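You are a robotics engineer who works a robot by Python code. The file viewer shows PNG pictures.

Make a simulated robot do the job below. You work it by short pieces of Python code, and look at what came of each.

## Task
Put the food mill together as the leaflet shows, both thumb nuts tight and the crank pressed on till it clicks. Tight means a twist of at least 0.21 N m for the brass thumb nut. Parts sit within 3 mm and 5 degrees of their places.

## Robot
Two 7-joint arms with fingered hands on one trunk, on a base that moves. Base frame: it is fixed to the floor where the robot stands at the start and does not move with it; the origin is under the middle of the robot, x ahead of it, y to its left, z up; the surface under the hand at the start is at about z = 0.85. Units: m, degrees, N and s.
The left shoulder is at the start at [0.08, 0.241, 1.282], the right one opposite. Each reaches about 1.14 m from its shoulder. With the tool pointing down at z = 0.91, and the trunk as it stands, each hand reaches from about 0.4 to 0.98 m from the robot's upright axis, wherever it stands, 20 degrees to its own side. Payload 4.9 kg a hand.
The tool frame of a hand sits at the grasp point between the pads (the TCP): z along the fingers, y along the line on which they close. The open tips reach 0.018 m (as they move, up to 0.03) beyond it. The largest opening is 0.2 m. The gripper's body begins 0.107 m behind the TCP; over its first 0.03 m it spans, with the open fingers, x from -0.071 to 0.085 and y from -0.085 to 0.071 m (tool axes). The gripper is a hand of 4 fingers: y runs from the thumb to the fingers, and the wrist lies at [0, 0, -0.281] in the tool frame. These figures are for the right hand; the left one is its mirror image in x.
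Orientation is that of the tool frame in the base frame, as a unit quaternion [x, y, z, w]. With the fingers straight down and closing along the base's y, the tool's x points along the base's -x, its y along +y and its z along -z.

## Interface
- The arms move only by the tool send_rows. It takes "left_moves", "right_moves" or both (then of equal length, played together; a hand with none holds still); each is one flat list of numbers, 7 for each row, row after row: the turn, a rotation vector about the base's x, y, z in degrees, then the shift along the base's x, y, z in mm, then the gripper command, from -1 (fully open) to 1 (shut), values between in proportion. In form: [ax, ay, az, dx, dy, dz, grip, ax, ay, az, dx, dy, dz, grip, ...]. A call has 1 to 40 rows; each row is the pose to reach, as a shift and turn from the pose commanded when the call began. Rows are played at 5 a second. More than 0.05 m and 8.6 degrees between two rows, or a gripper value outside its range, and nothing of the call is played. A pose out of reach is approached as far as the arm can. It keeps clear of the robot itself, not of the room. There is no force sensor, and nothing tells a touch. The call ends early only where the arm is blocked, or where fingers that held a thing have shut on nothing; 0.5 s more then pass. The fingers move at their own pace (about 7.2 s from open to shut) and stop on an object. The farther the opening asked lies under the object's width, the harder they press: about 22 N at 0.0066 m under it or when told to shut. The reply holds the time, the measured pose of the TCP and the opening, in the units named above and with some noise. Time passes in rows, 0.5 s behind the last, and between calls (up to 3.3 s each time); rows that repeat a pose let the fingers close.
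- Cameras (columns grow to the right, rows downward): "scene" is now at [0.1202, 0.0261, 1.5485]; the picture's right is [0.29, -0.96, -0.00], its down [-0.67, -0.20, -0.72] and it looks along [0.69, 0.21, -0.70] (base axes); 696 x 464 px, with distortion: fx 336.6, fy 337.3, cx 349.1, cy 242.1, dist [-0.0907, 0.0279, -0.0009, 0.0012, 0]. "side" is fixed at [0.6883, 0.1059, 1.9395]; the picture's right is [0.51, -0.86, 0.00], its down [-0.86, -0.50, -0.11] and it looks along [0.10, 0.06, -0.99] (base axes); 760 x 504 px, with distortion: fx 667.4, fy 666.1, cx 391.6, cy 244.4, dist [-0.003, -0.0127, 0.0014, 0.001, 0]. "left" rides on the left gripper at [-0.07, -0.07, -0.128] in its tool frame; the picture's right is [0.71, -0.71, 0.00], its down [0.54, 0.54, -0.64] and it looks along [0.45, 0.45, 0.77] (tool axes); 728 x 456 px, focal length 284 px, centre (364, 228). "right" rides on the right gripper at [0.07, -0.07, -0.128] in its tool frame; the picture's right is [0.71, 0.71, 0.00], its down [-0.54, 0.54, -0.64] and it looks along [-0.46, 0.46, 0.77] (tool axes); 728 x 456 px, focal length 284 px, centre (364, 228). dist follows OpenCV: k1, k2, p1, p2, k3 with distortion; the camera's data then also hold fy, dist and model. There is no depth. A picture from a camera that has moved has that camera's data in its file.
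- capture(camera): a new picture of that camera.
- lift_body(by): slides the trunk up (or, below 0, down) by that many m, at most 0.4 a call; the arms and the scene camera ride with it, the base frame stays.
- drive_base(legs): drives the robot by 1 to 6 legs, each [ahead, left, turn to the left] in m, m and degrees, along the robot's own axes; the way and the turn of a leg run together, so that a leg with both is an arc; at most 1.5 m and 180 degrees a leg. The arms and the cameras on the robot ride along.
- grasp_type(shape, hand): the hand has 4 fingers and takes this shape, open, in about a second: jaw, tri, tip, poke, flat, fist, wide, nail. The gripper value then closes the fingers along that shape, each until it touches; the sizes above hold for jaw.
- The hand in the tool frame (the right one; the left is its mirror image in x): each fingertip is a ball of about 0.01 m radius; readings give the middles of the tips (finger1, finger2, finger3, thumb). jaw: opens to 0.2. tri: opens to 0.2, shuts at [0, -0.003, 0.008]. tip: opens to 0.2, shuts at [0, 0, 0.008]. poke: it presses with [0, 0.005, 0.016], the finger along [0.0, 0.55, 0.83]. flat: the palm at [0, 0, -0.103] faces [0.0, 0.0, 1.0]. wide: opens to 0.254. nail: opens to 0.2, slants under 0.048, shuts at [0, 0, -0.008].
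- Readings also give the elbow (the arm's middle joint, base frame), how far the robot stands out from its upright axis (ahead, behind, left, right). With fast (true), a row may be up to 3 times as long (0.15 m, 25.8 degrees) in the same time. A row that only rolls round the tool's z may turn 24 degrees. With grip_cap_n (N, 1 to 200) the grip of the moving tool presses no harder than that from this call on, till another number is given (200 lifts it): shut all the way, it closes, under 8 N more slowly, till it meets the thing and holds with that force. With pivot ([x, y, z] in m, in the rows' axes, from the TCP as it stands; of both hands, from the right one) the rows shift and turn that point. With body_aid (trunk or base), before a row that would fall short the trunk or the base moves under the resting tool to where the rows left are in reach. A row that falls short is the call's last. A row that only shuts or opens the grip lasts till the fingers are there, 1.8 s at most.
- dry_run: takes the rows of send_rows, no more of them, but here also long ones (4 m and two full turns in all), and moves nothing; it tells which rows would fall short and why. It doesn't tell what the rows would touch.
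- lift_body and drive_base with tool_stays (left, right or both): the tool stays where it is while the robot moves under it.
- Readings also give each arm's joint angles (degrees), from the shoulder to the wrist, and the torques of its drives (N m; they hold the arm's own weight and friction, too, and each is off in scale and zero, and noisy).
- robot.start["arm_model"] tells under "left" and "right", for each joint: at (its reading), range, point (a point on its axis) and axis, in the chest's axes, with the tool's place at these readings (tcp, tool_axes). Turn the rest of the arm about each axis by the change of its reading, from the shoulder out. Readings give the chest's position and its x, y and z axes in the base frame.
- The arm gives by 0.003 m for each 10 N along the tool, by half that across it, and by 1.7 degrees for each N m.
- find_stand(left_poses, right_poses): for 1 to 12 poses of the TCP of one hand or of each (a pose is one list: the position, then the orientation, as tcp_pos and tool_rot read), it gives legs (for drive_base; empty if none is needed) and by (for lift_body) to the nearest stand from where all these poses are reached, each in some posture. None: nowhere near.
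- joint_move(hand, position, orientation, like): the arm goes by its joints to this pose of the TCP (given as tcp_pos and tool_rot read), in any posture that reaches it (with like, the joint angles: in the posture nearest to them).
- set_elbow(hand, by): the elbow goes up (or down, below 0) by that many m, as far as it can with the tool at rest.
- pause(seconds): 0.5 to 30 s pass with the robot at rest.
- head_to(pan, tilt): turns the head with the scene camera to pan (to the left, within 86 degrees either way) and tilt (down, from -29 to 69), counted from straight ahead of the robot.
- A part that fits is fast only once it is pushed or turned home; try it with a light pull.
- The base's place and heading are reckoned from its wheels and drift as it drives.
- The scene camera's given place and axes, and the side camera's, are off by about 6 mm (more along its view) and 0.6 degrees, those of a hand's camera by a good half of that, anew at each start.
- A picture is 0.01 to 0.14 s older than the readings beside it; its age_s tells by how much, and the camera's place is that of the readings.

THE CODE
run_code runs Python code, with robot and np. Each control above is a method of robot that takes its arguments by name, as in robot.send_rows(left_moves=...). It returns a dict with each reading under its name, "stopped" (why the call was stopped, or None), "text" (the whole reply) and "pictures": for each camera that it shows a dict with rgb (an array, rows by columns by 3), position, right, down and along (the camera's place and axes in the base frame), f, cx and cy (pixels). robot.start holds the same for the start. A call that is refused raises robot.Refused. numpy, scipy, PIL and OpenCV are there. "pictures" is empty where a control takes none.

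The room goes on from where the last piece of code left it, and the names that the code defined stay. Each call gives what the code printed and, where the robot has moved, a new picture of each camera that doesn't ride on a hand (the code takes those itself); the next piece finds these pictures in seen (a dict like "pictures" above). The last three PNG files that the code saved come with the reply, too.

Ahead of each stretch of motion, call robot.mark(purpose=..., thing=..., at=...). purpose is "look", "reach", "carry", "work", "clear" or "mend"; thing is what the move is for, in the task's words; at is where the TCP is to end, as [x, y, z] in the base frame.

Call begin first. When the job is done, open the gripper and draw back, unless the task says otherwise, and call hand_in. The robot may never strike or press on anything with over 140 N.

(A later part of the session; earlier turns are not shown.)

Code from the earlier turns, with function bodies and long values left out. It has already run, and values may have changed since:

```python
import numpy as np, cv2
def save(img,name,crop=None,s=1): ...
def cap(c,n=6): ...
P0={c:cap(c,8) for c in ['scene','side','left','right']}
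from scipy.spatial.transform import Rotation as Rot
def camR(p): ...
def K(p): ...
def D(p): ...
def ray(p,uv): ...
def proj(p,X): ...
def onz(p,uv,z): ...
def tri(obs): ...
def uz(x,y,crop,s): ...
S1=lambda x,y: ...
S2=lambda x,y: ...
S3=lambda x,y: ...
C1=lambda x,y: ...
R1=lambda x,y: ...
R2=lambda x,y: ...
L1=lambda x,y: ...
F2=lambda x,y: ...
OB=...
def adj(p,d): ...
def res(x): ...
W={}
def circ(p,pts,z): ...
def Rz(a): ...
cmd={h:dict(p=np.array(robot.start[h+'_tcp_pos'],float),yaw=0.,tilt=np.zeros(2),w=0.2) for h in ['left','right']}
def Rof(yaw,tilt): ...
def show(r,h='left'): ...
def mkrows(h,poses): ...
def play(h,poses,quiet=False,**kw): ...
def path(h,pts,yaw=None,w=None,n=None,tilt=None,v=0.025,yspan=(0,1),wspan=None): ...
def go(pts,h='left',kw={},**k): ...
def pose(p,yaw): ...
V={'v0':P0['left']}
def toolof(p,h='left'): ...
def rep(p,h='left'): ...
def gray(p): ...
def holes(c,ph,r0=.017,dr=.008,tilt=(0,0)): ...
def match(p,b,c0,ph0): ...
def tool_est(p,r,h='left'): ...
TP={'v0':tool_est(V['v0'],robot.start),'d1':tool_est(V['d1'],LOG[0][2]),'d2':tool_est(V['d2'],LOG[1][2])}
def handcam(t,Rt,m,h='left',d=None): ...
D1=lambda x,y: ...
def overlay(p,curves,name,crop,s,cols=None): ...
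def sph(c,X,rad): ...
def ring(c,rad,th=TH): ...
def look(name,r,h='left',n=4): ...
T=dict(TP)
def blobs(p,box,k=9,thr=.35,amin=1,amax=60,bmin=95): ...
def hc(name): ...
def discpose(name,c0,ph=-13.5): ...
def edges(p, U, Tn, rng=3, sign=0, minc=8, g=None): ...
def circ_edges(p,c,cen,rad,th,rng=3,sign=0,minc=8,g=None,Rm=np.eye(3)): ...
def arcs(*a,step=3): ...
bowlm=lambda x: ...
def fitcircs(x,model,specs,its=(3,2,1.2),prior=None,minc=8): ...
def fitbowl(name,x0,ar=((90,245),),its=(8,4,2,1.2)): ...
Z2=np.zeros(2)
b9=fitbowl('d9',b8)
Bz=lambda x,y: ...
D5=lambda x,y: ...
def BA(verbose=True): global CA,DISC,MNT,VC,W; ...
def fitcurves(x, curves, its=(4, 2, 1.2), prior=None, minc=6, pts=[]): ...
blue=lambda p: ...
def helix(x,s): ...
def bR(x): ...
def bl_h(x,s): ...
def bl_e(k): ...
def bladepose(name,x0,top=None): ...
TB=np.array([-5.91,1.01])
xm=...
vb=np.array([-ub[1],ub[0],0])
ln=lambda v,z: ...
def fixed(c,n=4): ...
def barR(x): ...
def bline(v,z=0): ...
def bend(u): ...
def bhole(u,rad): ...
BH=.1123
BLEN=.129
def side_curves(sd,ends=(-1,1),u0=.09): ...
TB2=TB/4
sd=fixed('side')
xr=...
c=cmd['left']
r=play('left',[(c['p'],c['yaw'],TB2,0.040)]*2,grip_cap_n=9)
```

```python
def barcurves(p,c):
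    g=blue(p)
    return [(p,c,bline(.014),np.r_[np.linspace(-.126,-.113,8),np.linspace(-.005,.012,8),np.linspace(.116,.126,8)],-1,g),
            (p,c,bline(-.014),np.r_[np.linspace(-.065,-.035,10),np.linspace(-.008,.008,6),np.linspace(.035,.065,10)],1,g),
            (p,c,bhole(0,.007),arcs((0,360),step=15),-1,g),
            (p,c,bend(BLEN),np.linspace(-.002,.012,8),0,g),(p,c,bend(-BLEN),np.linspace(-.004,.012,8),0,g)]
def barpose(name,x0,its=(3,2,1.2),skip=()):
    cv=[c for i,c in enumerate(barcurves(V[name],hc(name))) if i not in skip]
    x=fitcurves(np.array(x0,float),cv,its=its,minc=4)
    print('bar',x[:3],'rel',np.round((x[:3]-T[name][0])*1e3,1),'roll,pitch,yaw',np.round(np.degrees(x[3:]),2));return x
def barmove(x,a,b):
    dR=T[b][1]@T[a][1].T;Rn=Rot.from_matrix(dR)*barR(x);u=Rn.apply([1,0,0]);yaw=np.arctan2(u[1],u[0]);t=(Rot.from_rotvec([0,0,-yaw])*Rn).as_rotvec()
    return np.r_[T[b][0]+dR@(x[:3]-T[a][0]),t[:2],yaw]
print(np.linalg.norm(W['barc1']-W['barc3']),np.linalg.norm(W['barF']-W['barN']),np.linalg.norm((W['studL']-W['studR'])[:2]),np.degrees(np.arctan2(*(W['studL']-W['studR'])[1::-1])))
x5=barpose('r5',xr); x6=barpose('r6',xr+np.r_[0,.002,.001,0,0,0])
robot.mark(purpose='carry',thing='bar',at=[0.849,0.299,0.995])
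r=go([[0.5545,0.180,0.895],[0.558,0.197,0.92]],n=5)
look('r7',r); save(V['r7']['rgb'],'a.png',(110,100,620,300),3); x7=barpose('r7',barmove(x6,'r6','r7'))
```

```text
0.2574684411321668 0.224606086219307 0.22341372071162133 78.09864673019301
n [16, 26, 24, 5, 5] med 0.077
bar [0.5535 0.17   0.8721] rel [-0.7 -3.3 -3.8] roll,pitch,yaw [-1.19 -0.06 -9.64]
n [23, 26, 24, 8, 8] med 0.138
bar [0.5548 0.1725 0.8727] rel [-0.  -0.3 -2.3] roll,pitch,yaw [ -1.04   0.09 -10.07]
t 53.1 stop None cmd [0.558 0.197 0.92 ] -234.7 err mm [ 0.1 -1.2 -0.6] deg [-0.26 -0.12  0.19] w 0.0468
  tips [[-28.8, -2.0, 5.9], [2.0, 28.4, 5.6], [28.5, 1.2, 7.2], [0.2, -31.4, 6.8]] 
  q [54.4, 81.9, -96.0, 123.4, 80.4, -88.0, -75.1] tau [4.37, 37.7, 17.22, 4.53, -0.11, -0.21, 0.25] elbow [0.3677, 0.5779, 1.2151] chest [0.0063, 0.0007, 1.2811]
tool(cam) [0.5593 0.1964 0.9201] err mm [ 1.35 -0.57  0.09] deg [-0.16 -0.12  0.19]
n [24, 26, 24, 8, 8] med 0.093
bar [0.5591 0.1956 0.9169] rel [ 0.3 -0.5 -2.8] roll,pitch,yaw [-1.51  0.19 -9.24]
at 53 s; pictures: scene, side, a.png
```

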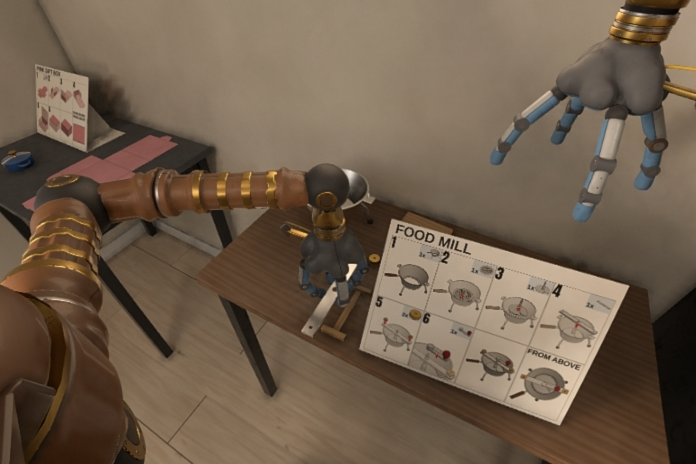

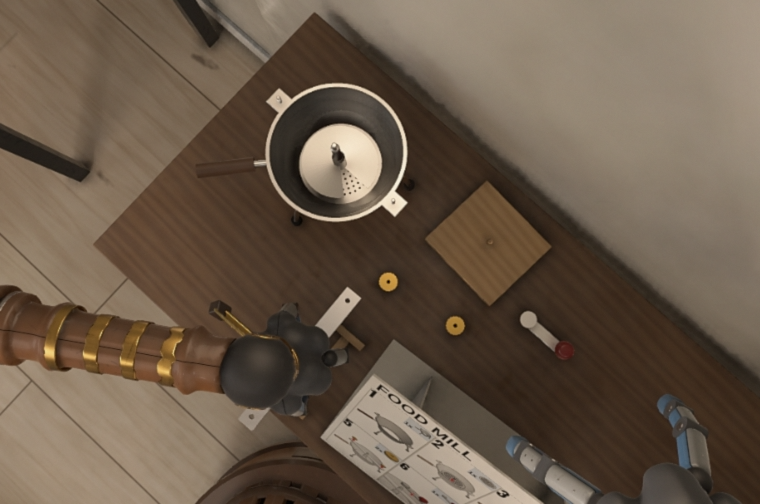

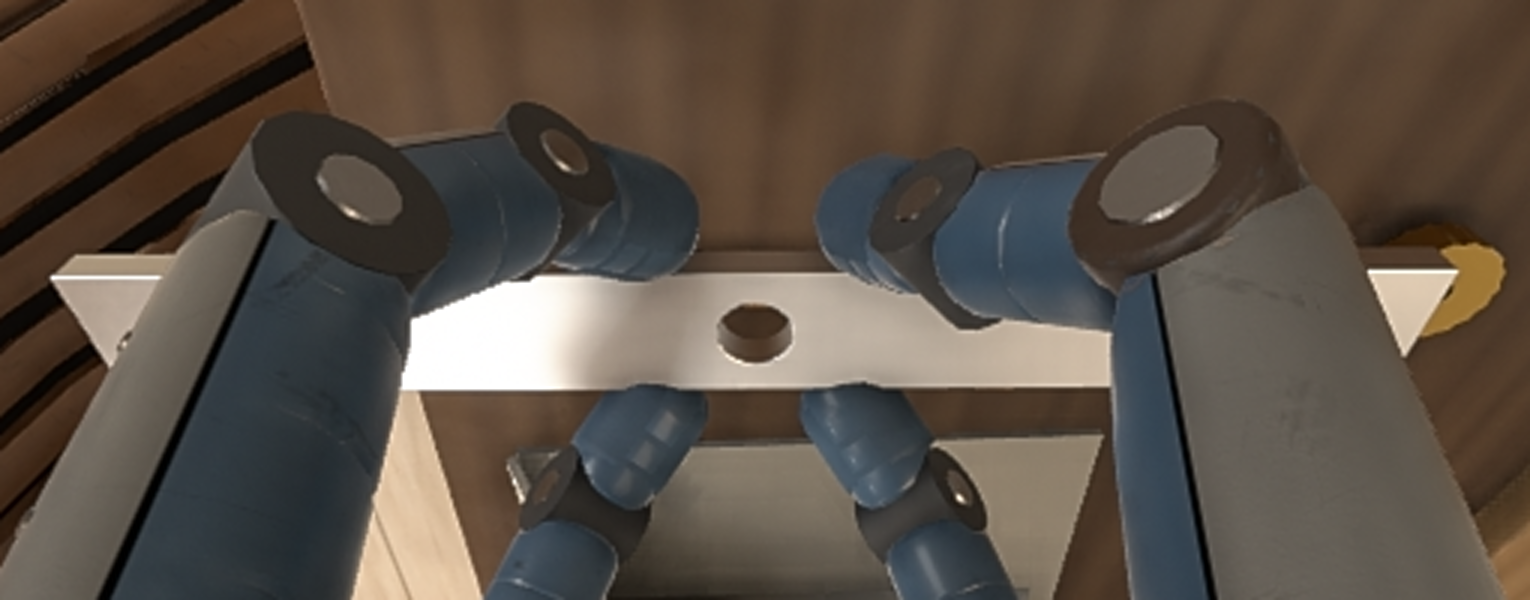

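```python
TB3=np.array([-0.23,-1.08])
r=go([[0.562,0.235,0.99],[0.60,0.272,1.055],[0.72,0.295,1.075],[0.82,0.299,1.070],[0.848,0.2993,1.048]],yaw=-147.1,tilt=TB3,n=24,yspan=(.2,1))
look('r8',r); save(V['r8']['rgb'],'a.png',(110,0,620,300),3); x8=barpose('r8',barmove(x7,'r7','r8'))
bb8=fitbowl('r8',b9,ar=((100,240),)); print('bar-bowl',(x8[:3]-bb8)*1e3)
sd=fixed('side');save(sd['rgb'],'b.png',(250,60,430,240),5)
```

```text
t 58.4 stop None cmd [0.848  0.2993 1.048 ] -147.1 err mm [ 0.2  0.3 -1.1] deg [ 0.01 -0.18 -0.13] w 0.0468
  tips [[-29.2, -1.5, 6.5], [0.0, 29.2, 6.5], [28.9, 0.9, 5.0], [-0.4, -31.0, 6.2]] 
  q [37.0, 92.6, -86.7, 68.0, 90.6, -92.6, -26.2] tau [4.02, 57.55, 17.67, 2.96, -0.12, -0.12, 0.42] elbow [0.462, 0.4773, 1.3063] chest [0.008, 0.0004, 1.28]
tool(cam) [0.8501 0.3006 1.0476] err mm [ 2.08  1.28 -0.39] deg [-0.13 -0.13 -0.04]
n [24, 26, 24, 8, 8] med 0.192
bar [0.8494 0.2998 1.044 ] rel [ 0.2 -0.3 -3.2] roll,pitch,yaw [-0.97 -0.5  77.87]
n 62 med 0.066
bowl [0.8491 0.2999 0.9851]
bar-bowl [ 0.2794 -0.0763 58.9581]
at 58 s; pictures: scene, side, a.png, b.png
```

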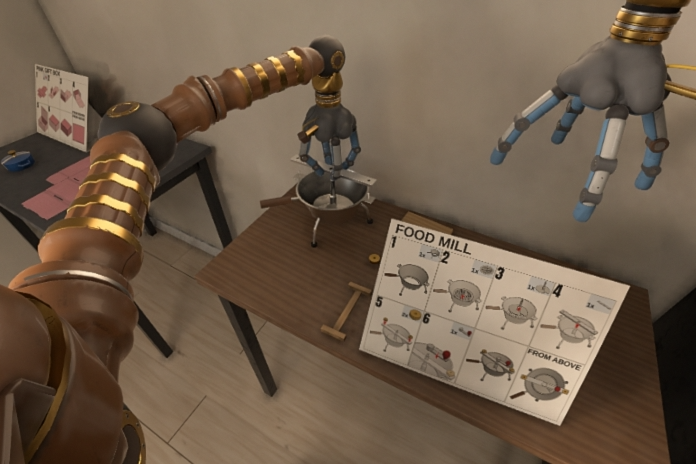

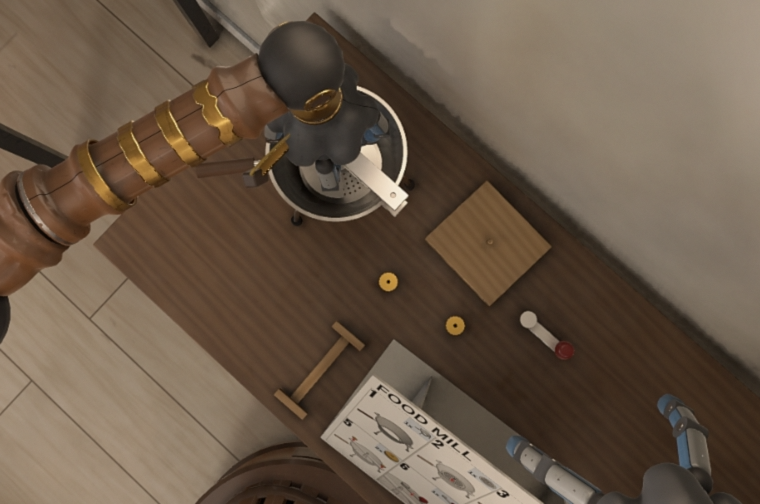

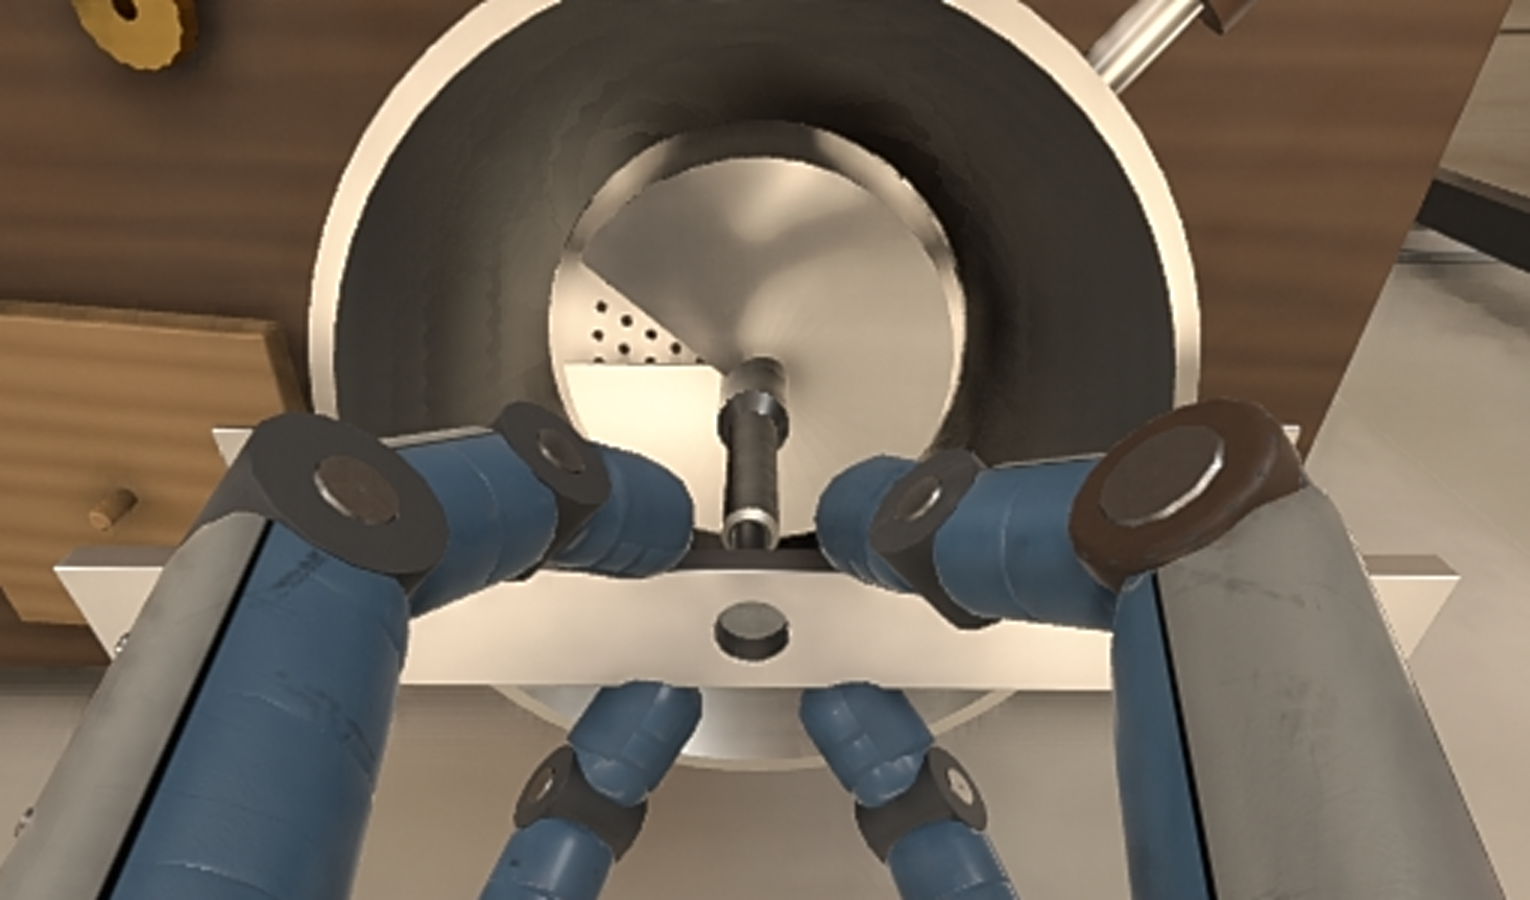

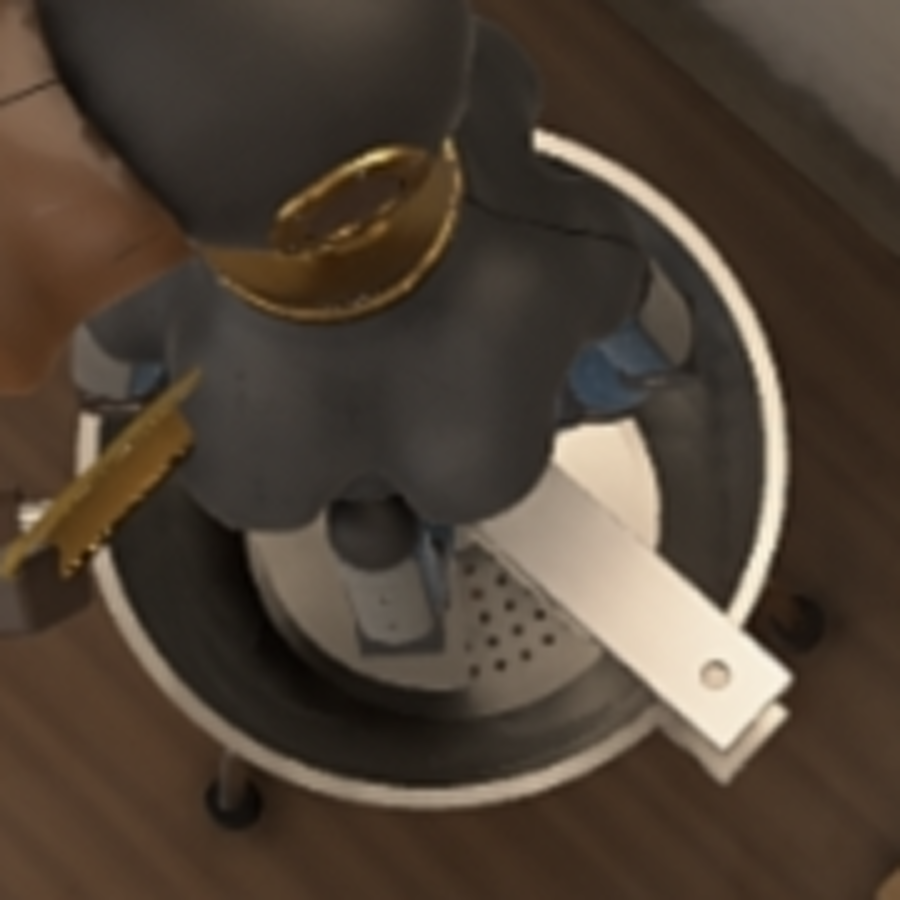

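```python
b6b=fitbowl('b6',b9,ar=((100,240),)); print('spindle top - bowl',(onz(hc('b6'),uz(669,545,(140,0),3),b6b[2]+.039)-b6b)*1e3)
r=go([[0.8476,0.2992,1.0195]],yaw=-146.9,n=5)
look('r9',r); save(V['r9']['rgb'],'a.png',(110,100,620,300),3); x9=barpose('r9',barmove(x8,'r8','r9'),skip=(2,))
bb9=fitbowl('r9',b9,ar=((100,240),)); print('bar-bowl',(x9[:3]-bb9)*1e3)
sd=fixed('side');
xs9=fitcurves(x9,side_curves(sd,ends=(-1,),u0=.06),prior=lambda x:np.r_[(x[2]-x9[2])*1e4,(x[3:5]-x9[3:5])*1e3],minc=3);print('side',xs9[:3],np.degrees(xs9[5]),'hole R - stud R',(bhole(-BH,0)(xs9,np.zeros(1))[0]-W['studR'])*1e3)
```

```text
n 68 med 0.069
bowl [0.8485 0.2993 0.9858]
spindle top - bowl [-0.7203 -0.5409 39.    ]
t 59.9 stop None cmd [0.8476 0.2992 1.0195] -146.9 err mm [ 1.4 -2.  -1. ] deg [ 0.08 -0.04  0.15] w 0.0468
  tips [[-29.2, -1.5, 6.5], [0.0, 29.2, 6.5], [29.4, 1.2, 7.1], [0.8, -30.7, 6.2]] 
  q [37.1, 91.3, -88.5, 68.2, 90.1, -90.6, -25.6] tau [5.27, 58.63, 18.97, 2.63, -0.01, -0.19, 0.46] elbow [0.4641, 0.4765, 1.2889] chest [0.0066, 0.0013, 1.2782]
tool(cam) [0.8486 0.2993 1.0188] err mm [ 0.98  0.15 -0.67] deg [-0.07  0.07  0.19]
n [24, 26, 8, 8] med 0.161
bar [0.849  0.2972 1.0155] rel [ 0.2 -1.  -3.1] roll,pitch,yaw [-0.99 -0.67 78.72]
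n 64 med 0.079
bowl [0.8493 0.2985 0.9853]
bar-bowl [-0.3128 -1.2402 30.1934]
n [12, 11, 12] med 0.073
side [0.8491 0.2989 1.0155] 78.21966250556895 hole R - stud R [ 0.1826 -0.6217  9.4115]
at 60 s; pictures: scene, side, a.png
```

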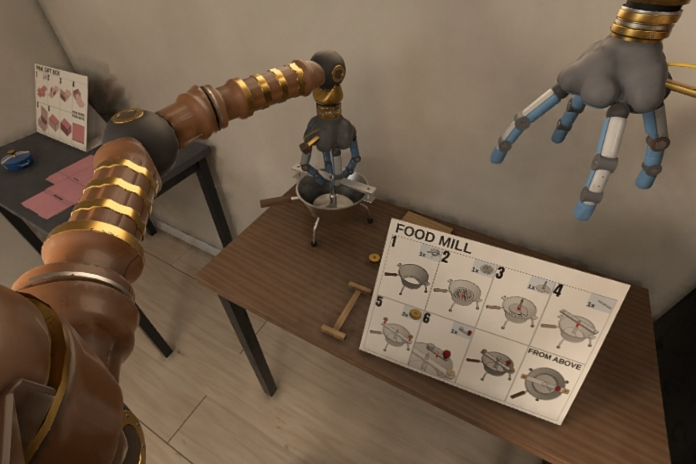

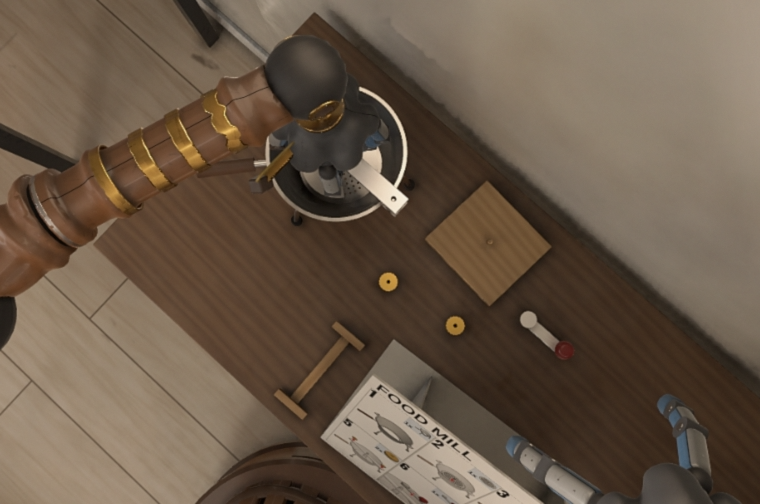

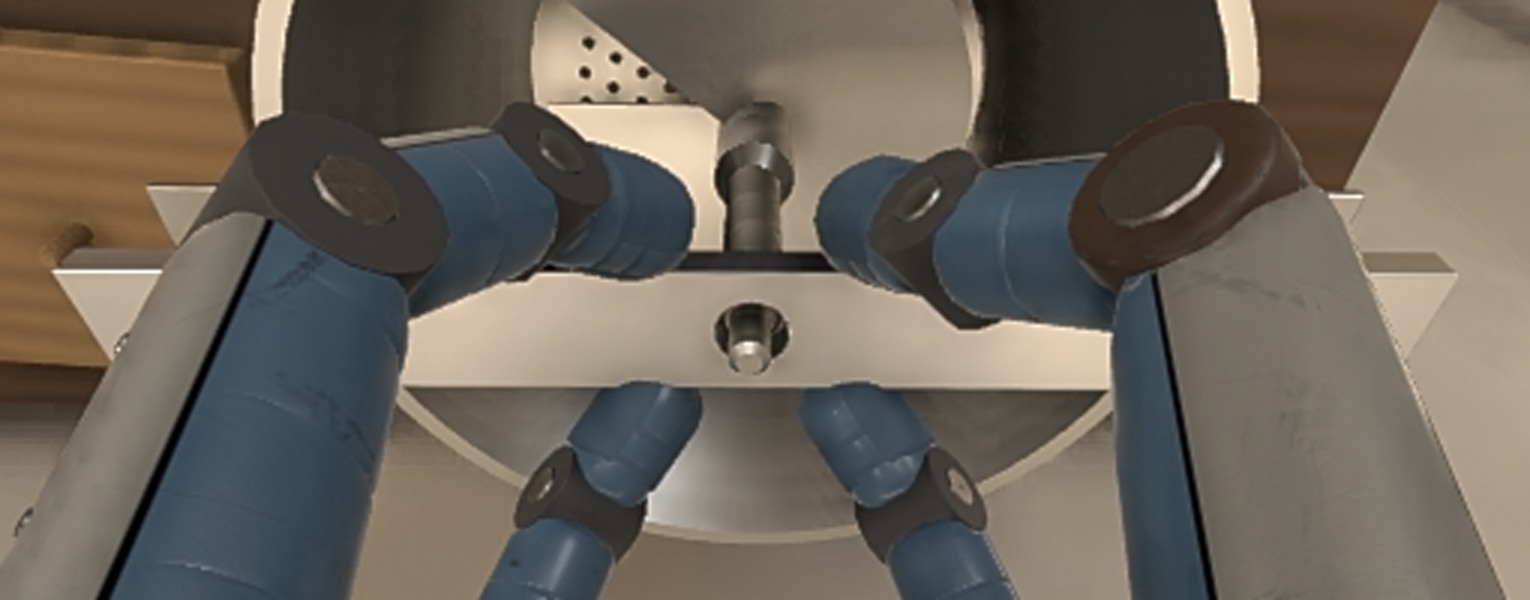

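```python
r=go([[0.8478,0.2996,1.0165],[0.8478,0.2996,1.010]],yaw=-147.2,n=4,yspan=(0,.5))
look('r10',r); x10=barpose('r10',barmove(x9,'r9','r10'),skip=(2,),its=(6,3,1.2))
if r['left_joint torques'][1]>56 and abs(np.degrees(x10[4]))<1.2 and (x10[2]-T['r10'][0][2])<-.0018:
    r=go([[0.8478,0.2996,0.9965]],n=3)
    look('r11',r); x11=barpose('r11',barmove(x10,'r10','r11'),skip=(2,),its=(6,3,1.2))
    bb11=fitbowl('r11',b9,ar=((100,240),)); print('bar-bowl',(x11[:3]-bb11)*1e3)
save(cap('left')['rgb'],'a.png',(110,100,620,300),3)
sd=fixed('side');save(sd['rgb'],'b.png',(350,160,430,240),8)
```

```text
t 61.0 stop None cmd [0.8478 0.2996 1.01  ] -147.2 err mm [ 0.3 -0.6 -0.5] deg [-0.02  0.29 -0.03] w 0.0468
  tips [[-29.2, -1.5, 6.5], [0.0, 29.2, 6.5], [29.4, 1.2, 7.1], [0.8, -30.7, 6.2]] 
  q [37.0, 90.6, -88.7, 68.0, 89.6, -90.3, -26.3] tau [4.68, 59.1, 18.0, 3.31, -0.14, -0.15, 0.38] elbow [0.4615, 0.4778, 1.2858] chest [0.0066, 0.0012, 1.2782]
tool(cam) [0.8481 0.2996 1.0091] err mm [ 0.31  0.04 -0.88] deg [-0.08  0.2  -0.04]
n [24, 26, 8, 8] med 0.046
bar [0.8484 0.2982 1.0061] rel [ 0.3 -1.1 -3.2] roll,pitch,yaw [-0.04 -0.37 78.26]
t 62.0 stop None cmd [0.8478 0.2996 0.9965] -147.2 err mm [ 0.3 -0.4  0.1] deg [ 0.02  0.18 -0.03] w 0.0471
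  tips [[-29.2, -1.5, 6.5], [1.2, 29.0, 7.2], [29.4, 1.2, 7.1], [0.8, -30.7, 6.2]] 
  q [37.2, 89.6, -89.0, 68.3, 88.8, -89.6, -26.1] tau [5.26, 58.12, 18.6, 2.02, -0.08, -0.18, 0.37] elbow [0.463, 0.4784, 1.2763] chest [0.0066, 0.0013, 1.2782]
tool(cam) [0.8485 0.2995 0.9955] err mm [ 0.74 -0.06 -1.02] deg [-0.05  0.1  -0.01]
n [24, 23, 8, 8] med 0.066
bar [0.8487 0.2985 0.9929] rel [ 0.3 -0.9 -3.2] roll,pitch,yaw [-0.16 -0.33 78.2 ]
n 68 med 0.072
bowl [0.8492 0.2987 0.9857]
bar-bowl [-0.5089 -0.2162  7.1758]
at 62 s; pictures: scene, side, a.png, b.png
```

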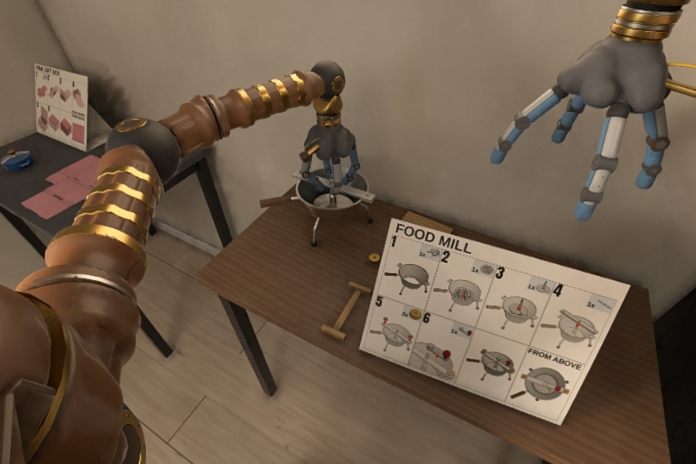

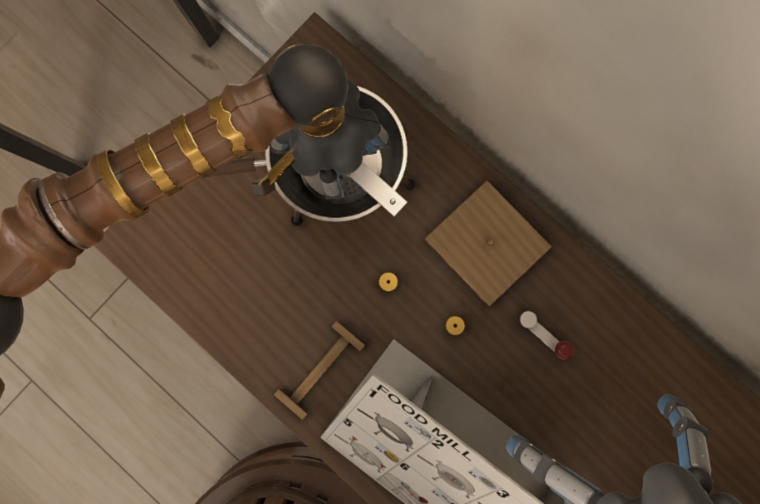

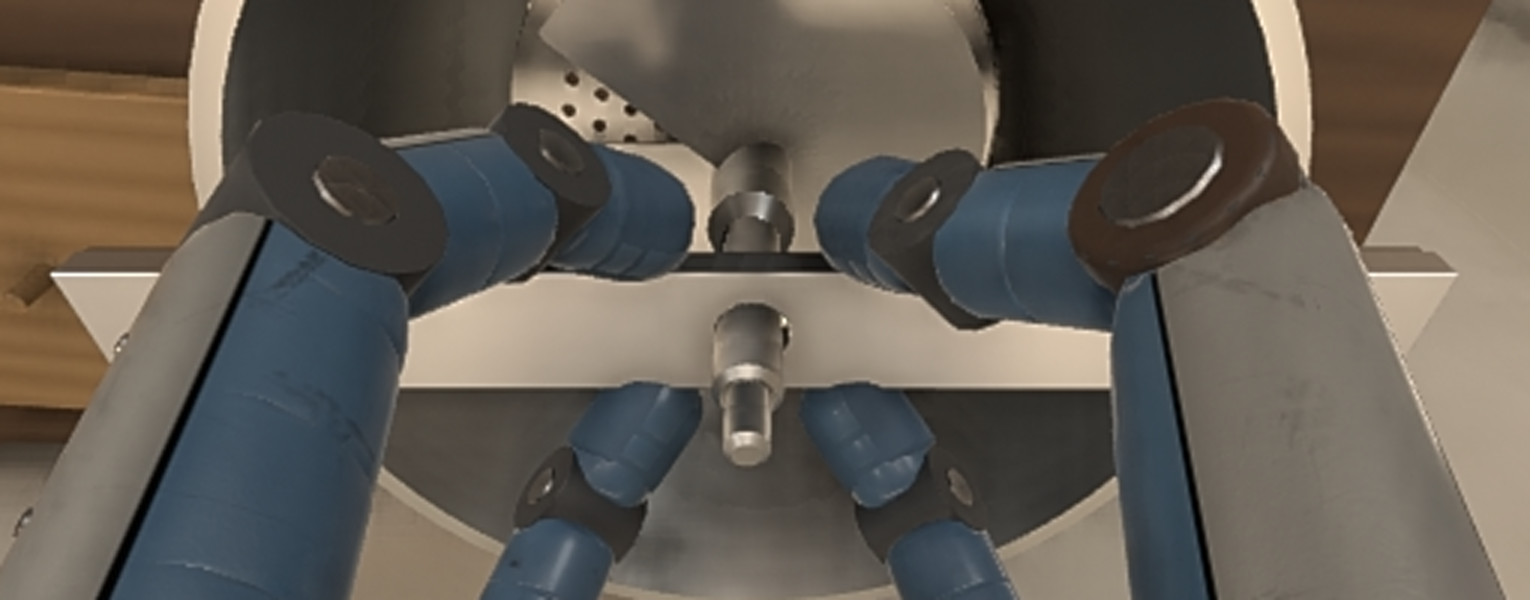

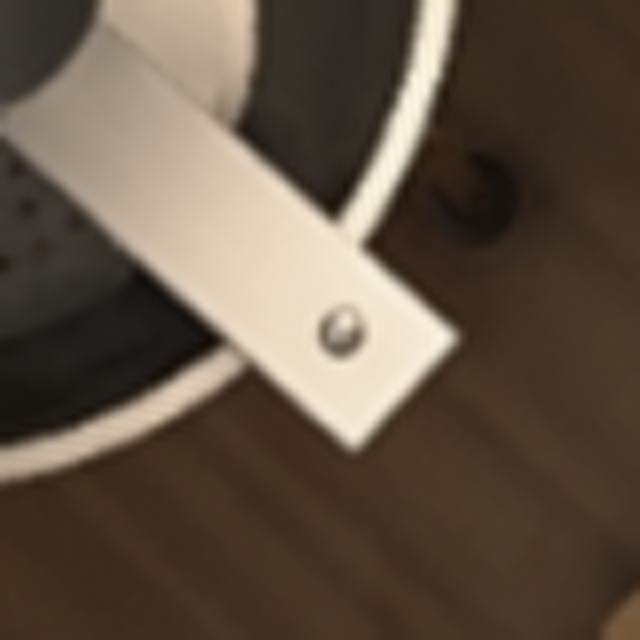

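```python
ct=handcam(np.zeros(3),np.eye(3),MNT); d=ray(ct,(229,163)); print('knuckle',ct['position']+d*(-.012-ct['position'][1])/d[1])
robot.mark(purpose='clear',thing='bar',at=[0.845,0.296,1.055])
c=cmd['left']
pp=[(c['p'],c['yaw'],TB3,0.062)]+path('left',[[0.8476,0.2996,1.03],[0.845,0.296,1.058]],w=0.062,n=5,tilt=Z2)
r=play('left',pp)
look('r12',r); x12=fitcurves(x11,[(V['r12'],hc('r12'),bline(v),np.r_[np.linspace(-.03,-.012,10),np.linspace(.012,.03,10)],0) for v in (.014,-.014)],prior=lambda x:(x-x11)[[0,1,3,4,5]]*1e4);print(x12)
robot.mark(purpose='reach',thing='thumb nut',at=[0.728,0.142,0.870])
r=go([[0.815,0.26,1.072],[0.755,0.18,1.055],[0.722,0.137,0.995],[0.7255,0.1405,0.925]],yaw=0,w=0.05,n=30,yspan=(0,1))
look('n1',r); save(V['n1']['rgb'],'a.png',None,2)
```

```text
knuckle [-0.0685 -0.012  -0.0492]
t 64.4 stop None cmd [0.845 0.296 1.058] -147.2 err mm [ 1.1 -0.9 -0.3] deg [-0.17  0.19 -0.03] w 0.0621
  tips [[-40.4, 0.6, 8.3], [-0.3, 40.9, 8.8], [39.9, -0.3, 7.9], [0.5, -40.7, 8.2]] 
  q [36.3, 93.1, -86.4, 67.1, 91.5, -94.3, -26.3] tau [4.24, 57.04, 17.14, 2.18, -0.01, -0.25, 0.31] elbow [0.4649, 0.4723, 1.3076] chest [0.0066, -0.0001, 1.2819]
tool(cam) [0.8455 0.2951 1.0571] err mm [ 0.46 -0.87 -0.91] deg [-0.16  0.1   0.07]
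n [17, 20] med 0.063
[ 0.8487  0.2985  0.9928 -0.0028 -0.0057  1.3649]
t 70.7 stop None cmd [0.7255 0.1405 0.925 ] 0.0 err mm [ 0.4 -1.8 -1.6] deg [0.   0.34 0.  ] w 0.0506
  tips [[-33.6, 0.2, 7.8], [-0.2, 34.2, 7.9], [33.6, 0.1, 7.8], [-0.4, -34.6, 8.4]] 
  q [35.4, 86.3, -95.4, 93.0, 85.9, -84.9, 148.1] tau [4.33, 48.16, 19.6, 3.8, -0.08, 0.04, 0.26] elbow [0.4676, 0.4688, 1.2503] chest [0.0062, -0.0005, 1.2819]
tool(cam) [0.7263 0.1415 0.9239] err mm [ 0.79  0.96 -1.12] deg [0.1  0.29 0.06]
at 71 s; pictures: scene, side, a.png
```

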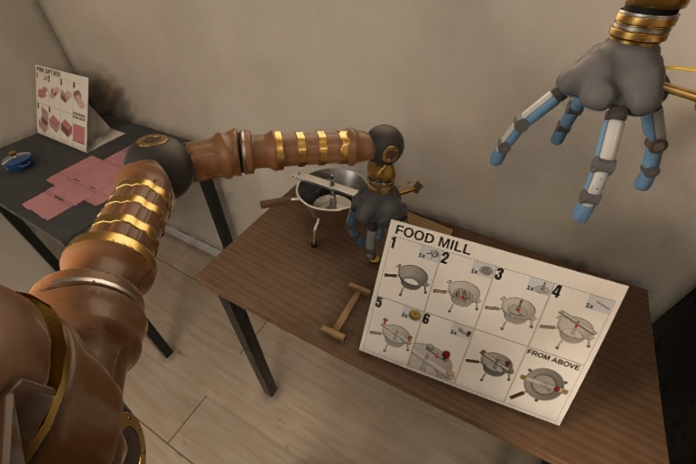

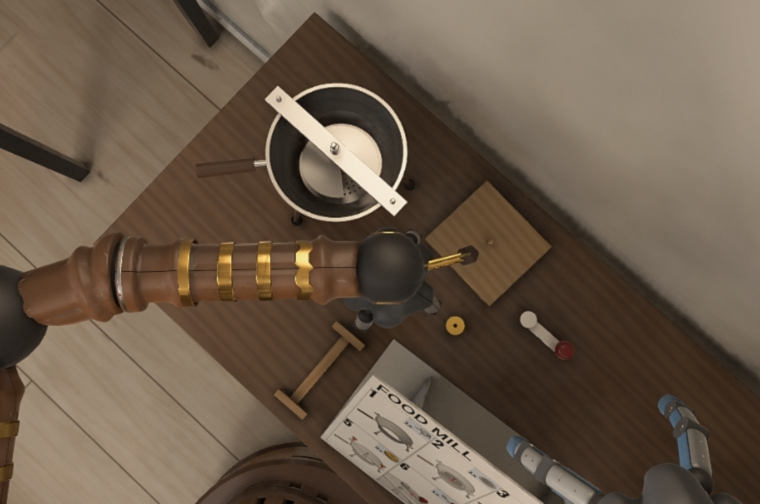

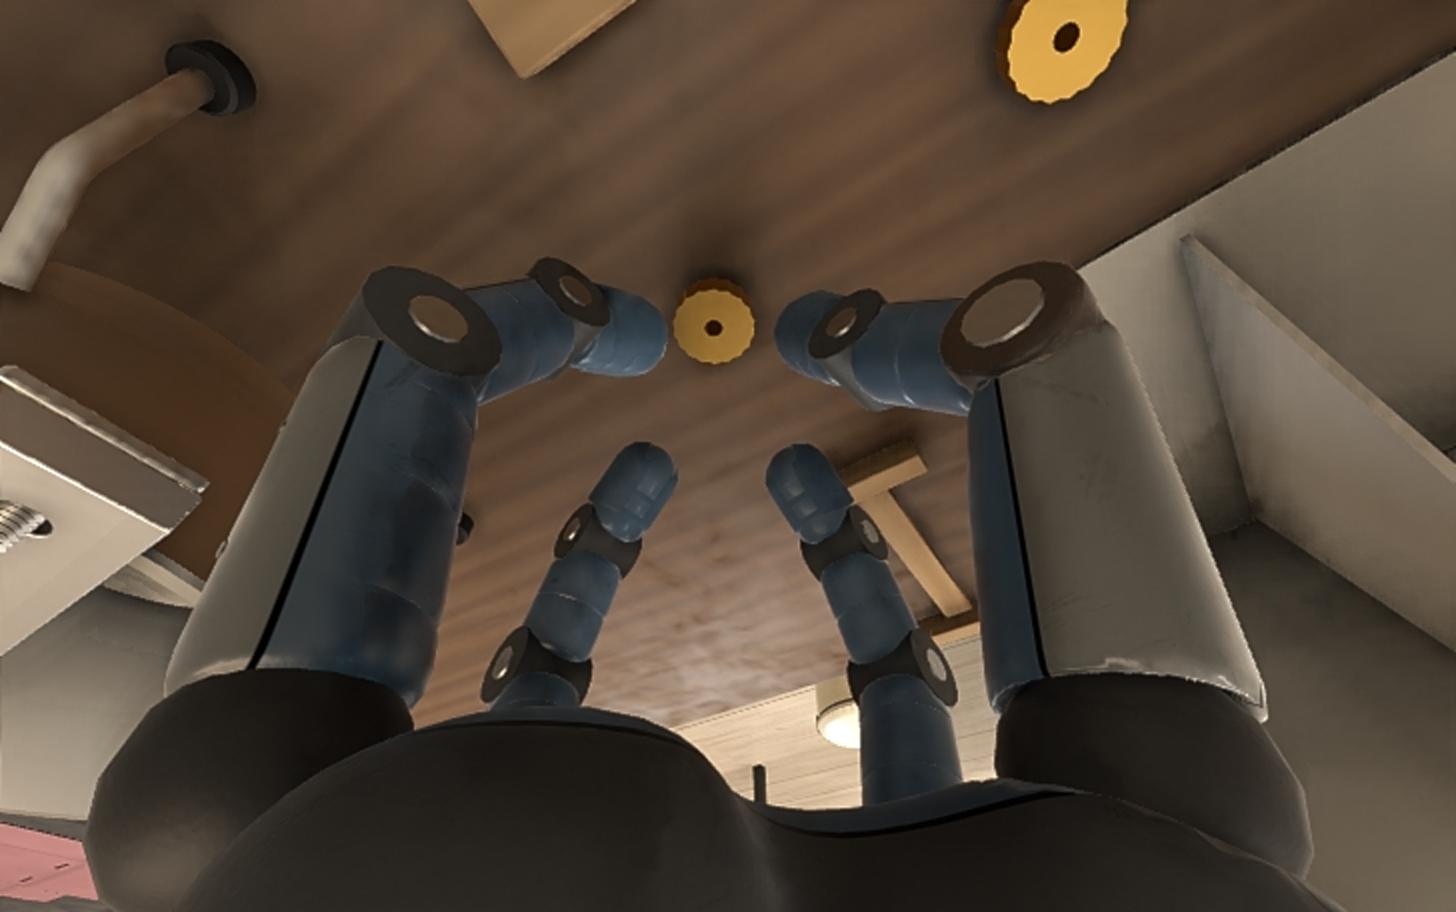

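```python
red=lambda p:p['rgb'][:,:,0].astype(float)
def circ3(rad,dz=0): return lambda x,s: ring(x[:3]+np.array([0,0,dz]),rad if rad else x[3],s)
full=arcs((0,360),step=10)
def holeuv(name,X,rad=.0032,c=None):
    c=hc(name) if c is None else c
    x=fitcurves(np.r_[X,rad],[(V[name],c,circ3(None),full,-1,red(V[name]))],its=(4,2,1),prior=lambda x:np.array([(x[2]-X[2])*1e5]));print(x);return proj(c,x[:3])
OB['nut1']['n1']=holeuv('n1',W['nut1']);OB['nut2']['n1']=holeuv('n1',W['nut2']);OB['nut1']['r1']=holeuv('r1',W['nut1']);OB['nut1']['d6']=holeuv('d6',W['nut1'])
OB['barM']['r1']=holeuv('r1',W['barM'],.007)
TP['n1']=T['n1'];TP['r1']=T['r1']
BA(['nut1','nut2','studR','studL','hub'])
n1=W['nut1']
overlay(V['n1'],[proj(VC['n1'],ring(n1,.0156)),proj(VC['n1'],ring(n1-[0,0,.014],.0156)[36:])],'a.png',(325,130,390,190),12)
overlay(V['r1'],[proj(VC['r1'],ring(n1,.0156)),proj(VC['r1'],ring(n1-[0,0,.014],.0156)[8:30])],'b.png',(555,120,625,180),12)
```

```text
n [36] med 0.014
[0.7295 0.1414 0.8669 0.0031]
n [36] med 0.013
[0.7226 0.0148 0.8667 0.0032]
n [36] med 0.01
[0.7277 0.1419 0.8669 0.003 ]
n [36] med 0.007
[0.7277 0.1414 0.8669 0.0032]
n [36] med 0.117
[0.5522 0.1662 0.8729 0.007 ]
mount [ 0.0017 -0.0011 -0.001  -0.0039  0.0001 -0.002 ] [0.0004 0.0003 0.0005 0.0011 0.0012 0.0012] 
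disc [ 0.5724  0.3242  0.853  -0.2339  0.017   0.008 ] [0.0003 0.0002 0.0006 0.0012 0.     0.    ] cost 67.80053593044487
{'v0': [0.1, -0.0, 0.1], 'd1': [0.3, -0.1, 0.2], 'd2': [-0.4, 0.2, 0.1], 'd5': [-0.7, 0.1, -0.4], 'd6': [0.3, -0.2, -0.7], 'd9': [-0.0, -0.1, 0.0], 'b1': [0.6, 0.1, 0.2], 'n1': [-0.5, -0.1, 0.2], 'r1': [0.1, 0.1, 0.0]}
nut1 [0.7284 0.1417 0.8663] {'side': [-0.0, -0.2], 'scene': [-0.0, 0.1], 'right': [0.0, -0.0], 'd1': [0.5, -0.1], 'd2': [-0.3, -0.2], 'd5': [-0.2, 0.4], 'd6': [-0.0, 0.1], 'd9': [-0.1, -0.0], 'n1': [0.1, 0.2], 'r1': [0.1, -0.1]}
nut2 [0.7217 0.0145 0.8662] {'side': [-0.1, -0.0], 'right': [0.1, 0.0], 'd5': [0.1, 0.0], 'd9': [0.0, 0.0], 'n1': [0.1, 0.0]}
studR [0.8263 0.1897 1.0044] {'side': [-0.0, 0.1], 'right': [-0.2, -0.3], 'scene': [-0.3, -0.1], 'd1': [-0.5, 0.2], 'd5': [0.1, -0.3], 'b1': [0.1, 0.2], 'd6': [0.1, -0.2]}
studL [0.8723 0.4084 1.0054] {'side': [-0.3, -0.2], 'right': [0.0, -0.1], 'scene': [0.7, -0.7], 'd5': [0.1, -0.2], 'd6': [-0.1, 0.1]}
hub [ 0.7882 -0.0809  0.8696] {'side': [-0.1, 0.2], 'right': [0.1, -0.1], 'b1': [0.0, 0.2]}
at 71 s; pictures: a.png, b.png
```

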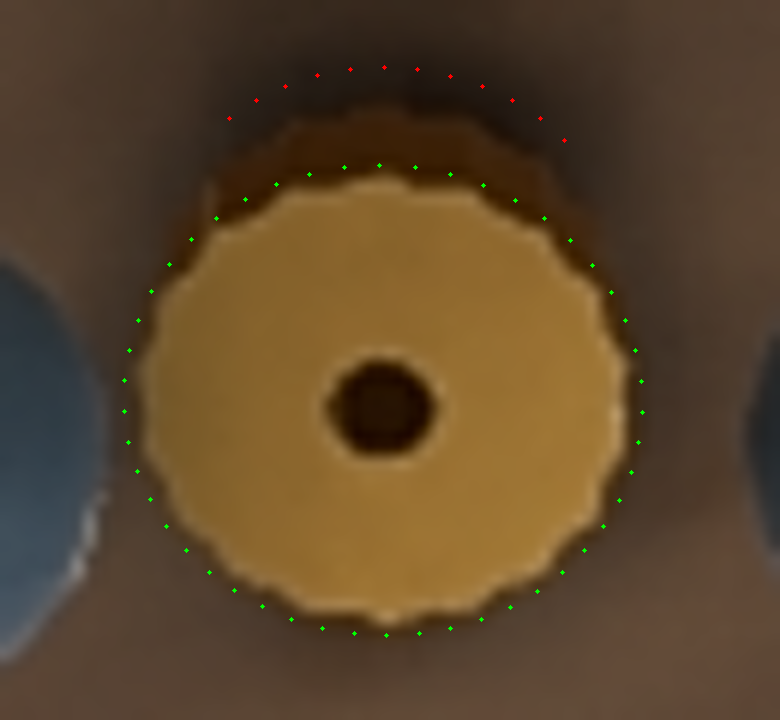

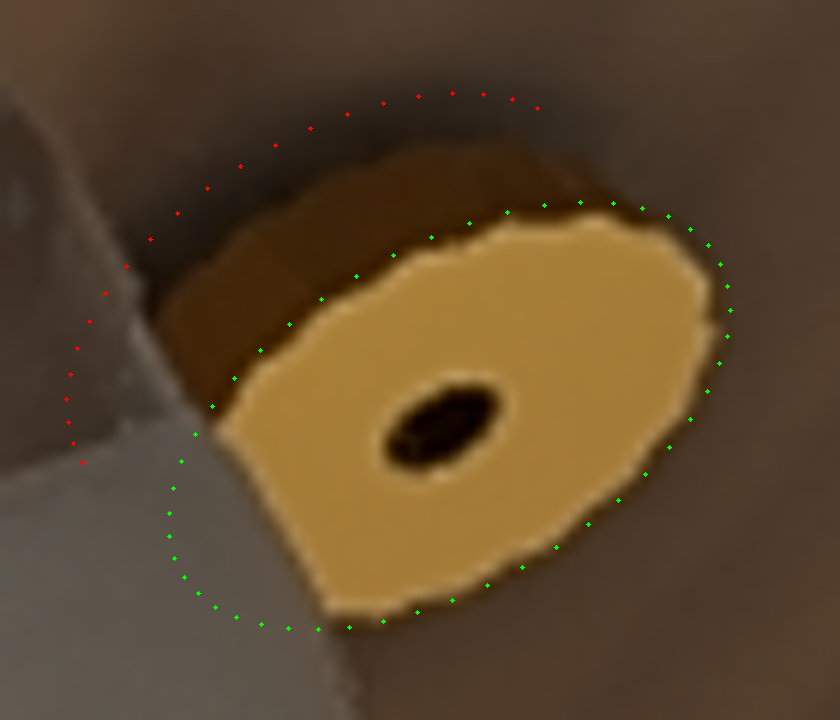

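```python
pp=path('left',[[0.7278,0.1419,0.893],[0.7283,0.1422,0.8708]],w=0.042,n=6)
pp+=[(pp[-1][0],0,Z2,0.0)]*2
r=play('left',pp,grip_cap_n=200)
look('n2',r); save(V['n2']['rgb'],'a.png',(290,140,430,260),7)
def nutpose(name,x0=None):
    p=V[name];c=hc(name);x0=T[name][0]+[0,0,-.0035] if x0 is None else x0
    g=red(p)-blue(p)
    x=fitcurves(np.array(x0),[(p,c,circ3(.0031),full,-1,red(p)),(p,c,circ3(.0147),full,1,g)],its=(4,2,1.2))
    print('nut top',x,'rel',np.round((x-T[name][0])*1e3,1),'tool',np.round(T[name][1].T@(x-T[name][0])*1e3,1),'uv',proj(c,x));return x
xn=nutpose('n2')
```

```text
t 74.0 stop None cmd [0.7283 0.1422 0.8708] 0.0 err mm [ 0.6 -1.9  0.2] deg [ 0.    0.23 -0.11] w 0.0233
  tips [[-18.8, 0.0, 7.6], [0.9, 19.5, 7.5], [20.9, -0.9, 6.6], [-0.2, -20.0, 6.7]] 
  q [34.8, 82.9, -98.5, 90.8, 82.6, -81.7, 147.0] tau [4.48, 48.46, 18.23, 4.18, -0.01, -0.22, 0.29] elbow [0.4688, 0.459, 1.2208] chest [0.0065, -0.0001, 1.281]
tool(cam) [0.7286 0.1412 0.8704] err mm [ 0.28 -1.03 -0.38] deg [0.13 0.13 0.02]
n [36, 20] med 0.073
nut top [0.728  0.1408 0.8682] rel [-0.8  0.1 -2.5] tool [0.8 0.1 2.5] uv [361.1179 211.4726]
at 74 s; pictures: scene, side, a.png
```

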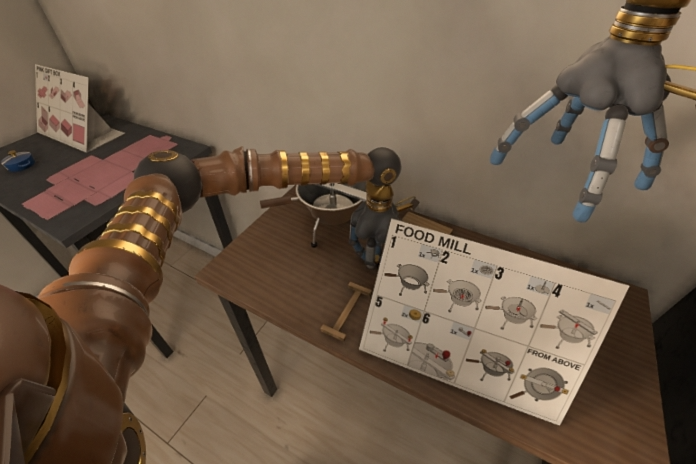

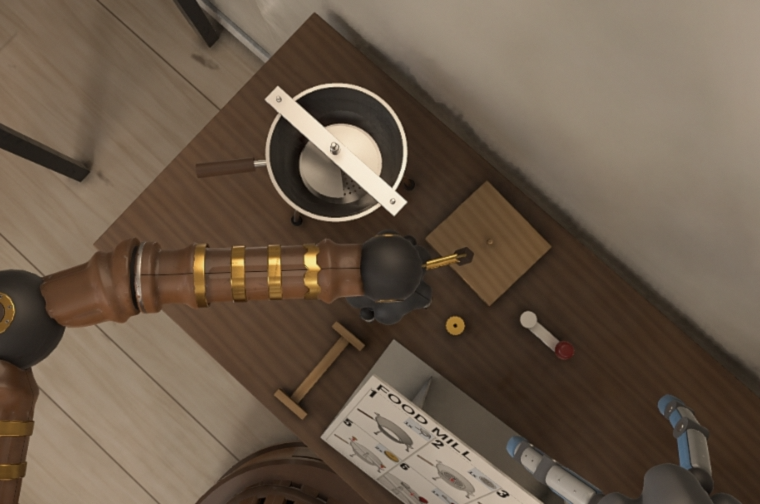

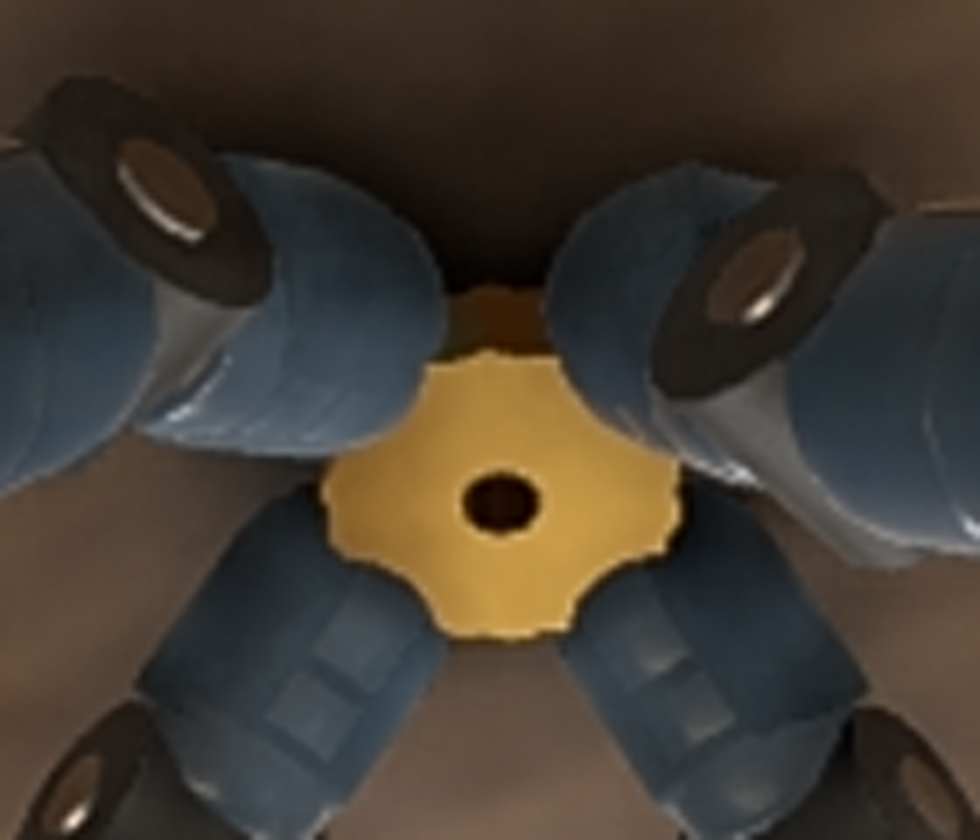

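```python
robot.mark(purpose='carry',thing='thumb nut',at=[0.8723,0.4084,1.02])
r=go([[0.7245,0.140,0.93],[0.724,0.143,1.01],[0.75,0.21,1.068],[0.835,0.375,1.072],[0.8714,0.4088,1.054]],yaw=50,n=20,yspan=(.3,1))
look('n3',r); save(V['n3']['rgb'],'a.png',None,2); save(V['n3']['rgb'],'b.png',(290,110,430,250),7)
xn=nutpose('n3')
```

```text
t 78.8 stop None cmd [0.8714 0.4088 1.054 ] 50.0 err mm [ 1.2  0.3 -1.2] deg [-0.1   0.21  0.05] w 0.0234
  tips [[-18.9, -0.7, 8.3], [0.6, 20.0, 6.5], [20.9, -0.9, 6.6], [-0.2, -20.0, 6.7]] 
  q [37.8, 94.1, -89.0, 53.5, 92.8, -93.1, 156.0] tau [4.8, 61.08, 15.23, 2.53, -0.09, -0.12, 0.41] elbow [0.4566, 0.482, 1.3127] chest [0.0066, 0.0011, 1.2804]
tool(cam) [0.8716 0.4096 1.0531] err mm [ 0.16  0.82 -0.86] deg [-0.12  0.24  0.11]
n [36, 20] med 0.083
nut top [0.872  0.409  1.0507] rel [-0.1 -0.4 -2.2] tool [ 0.3 -0.2  2.2] uv [360.887  211.0897]
at 79 s; pictures: scene, side, a.png, b.png
```

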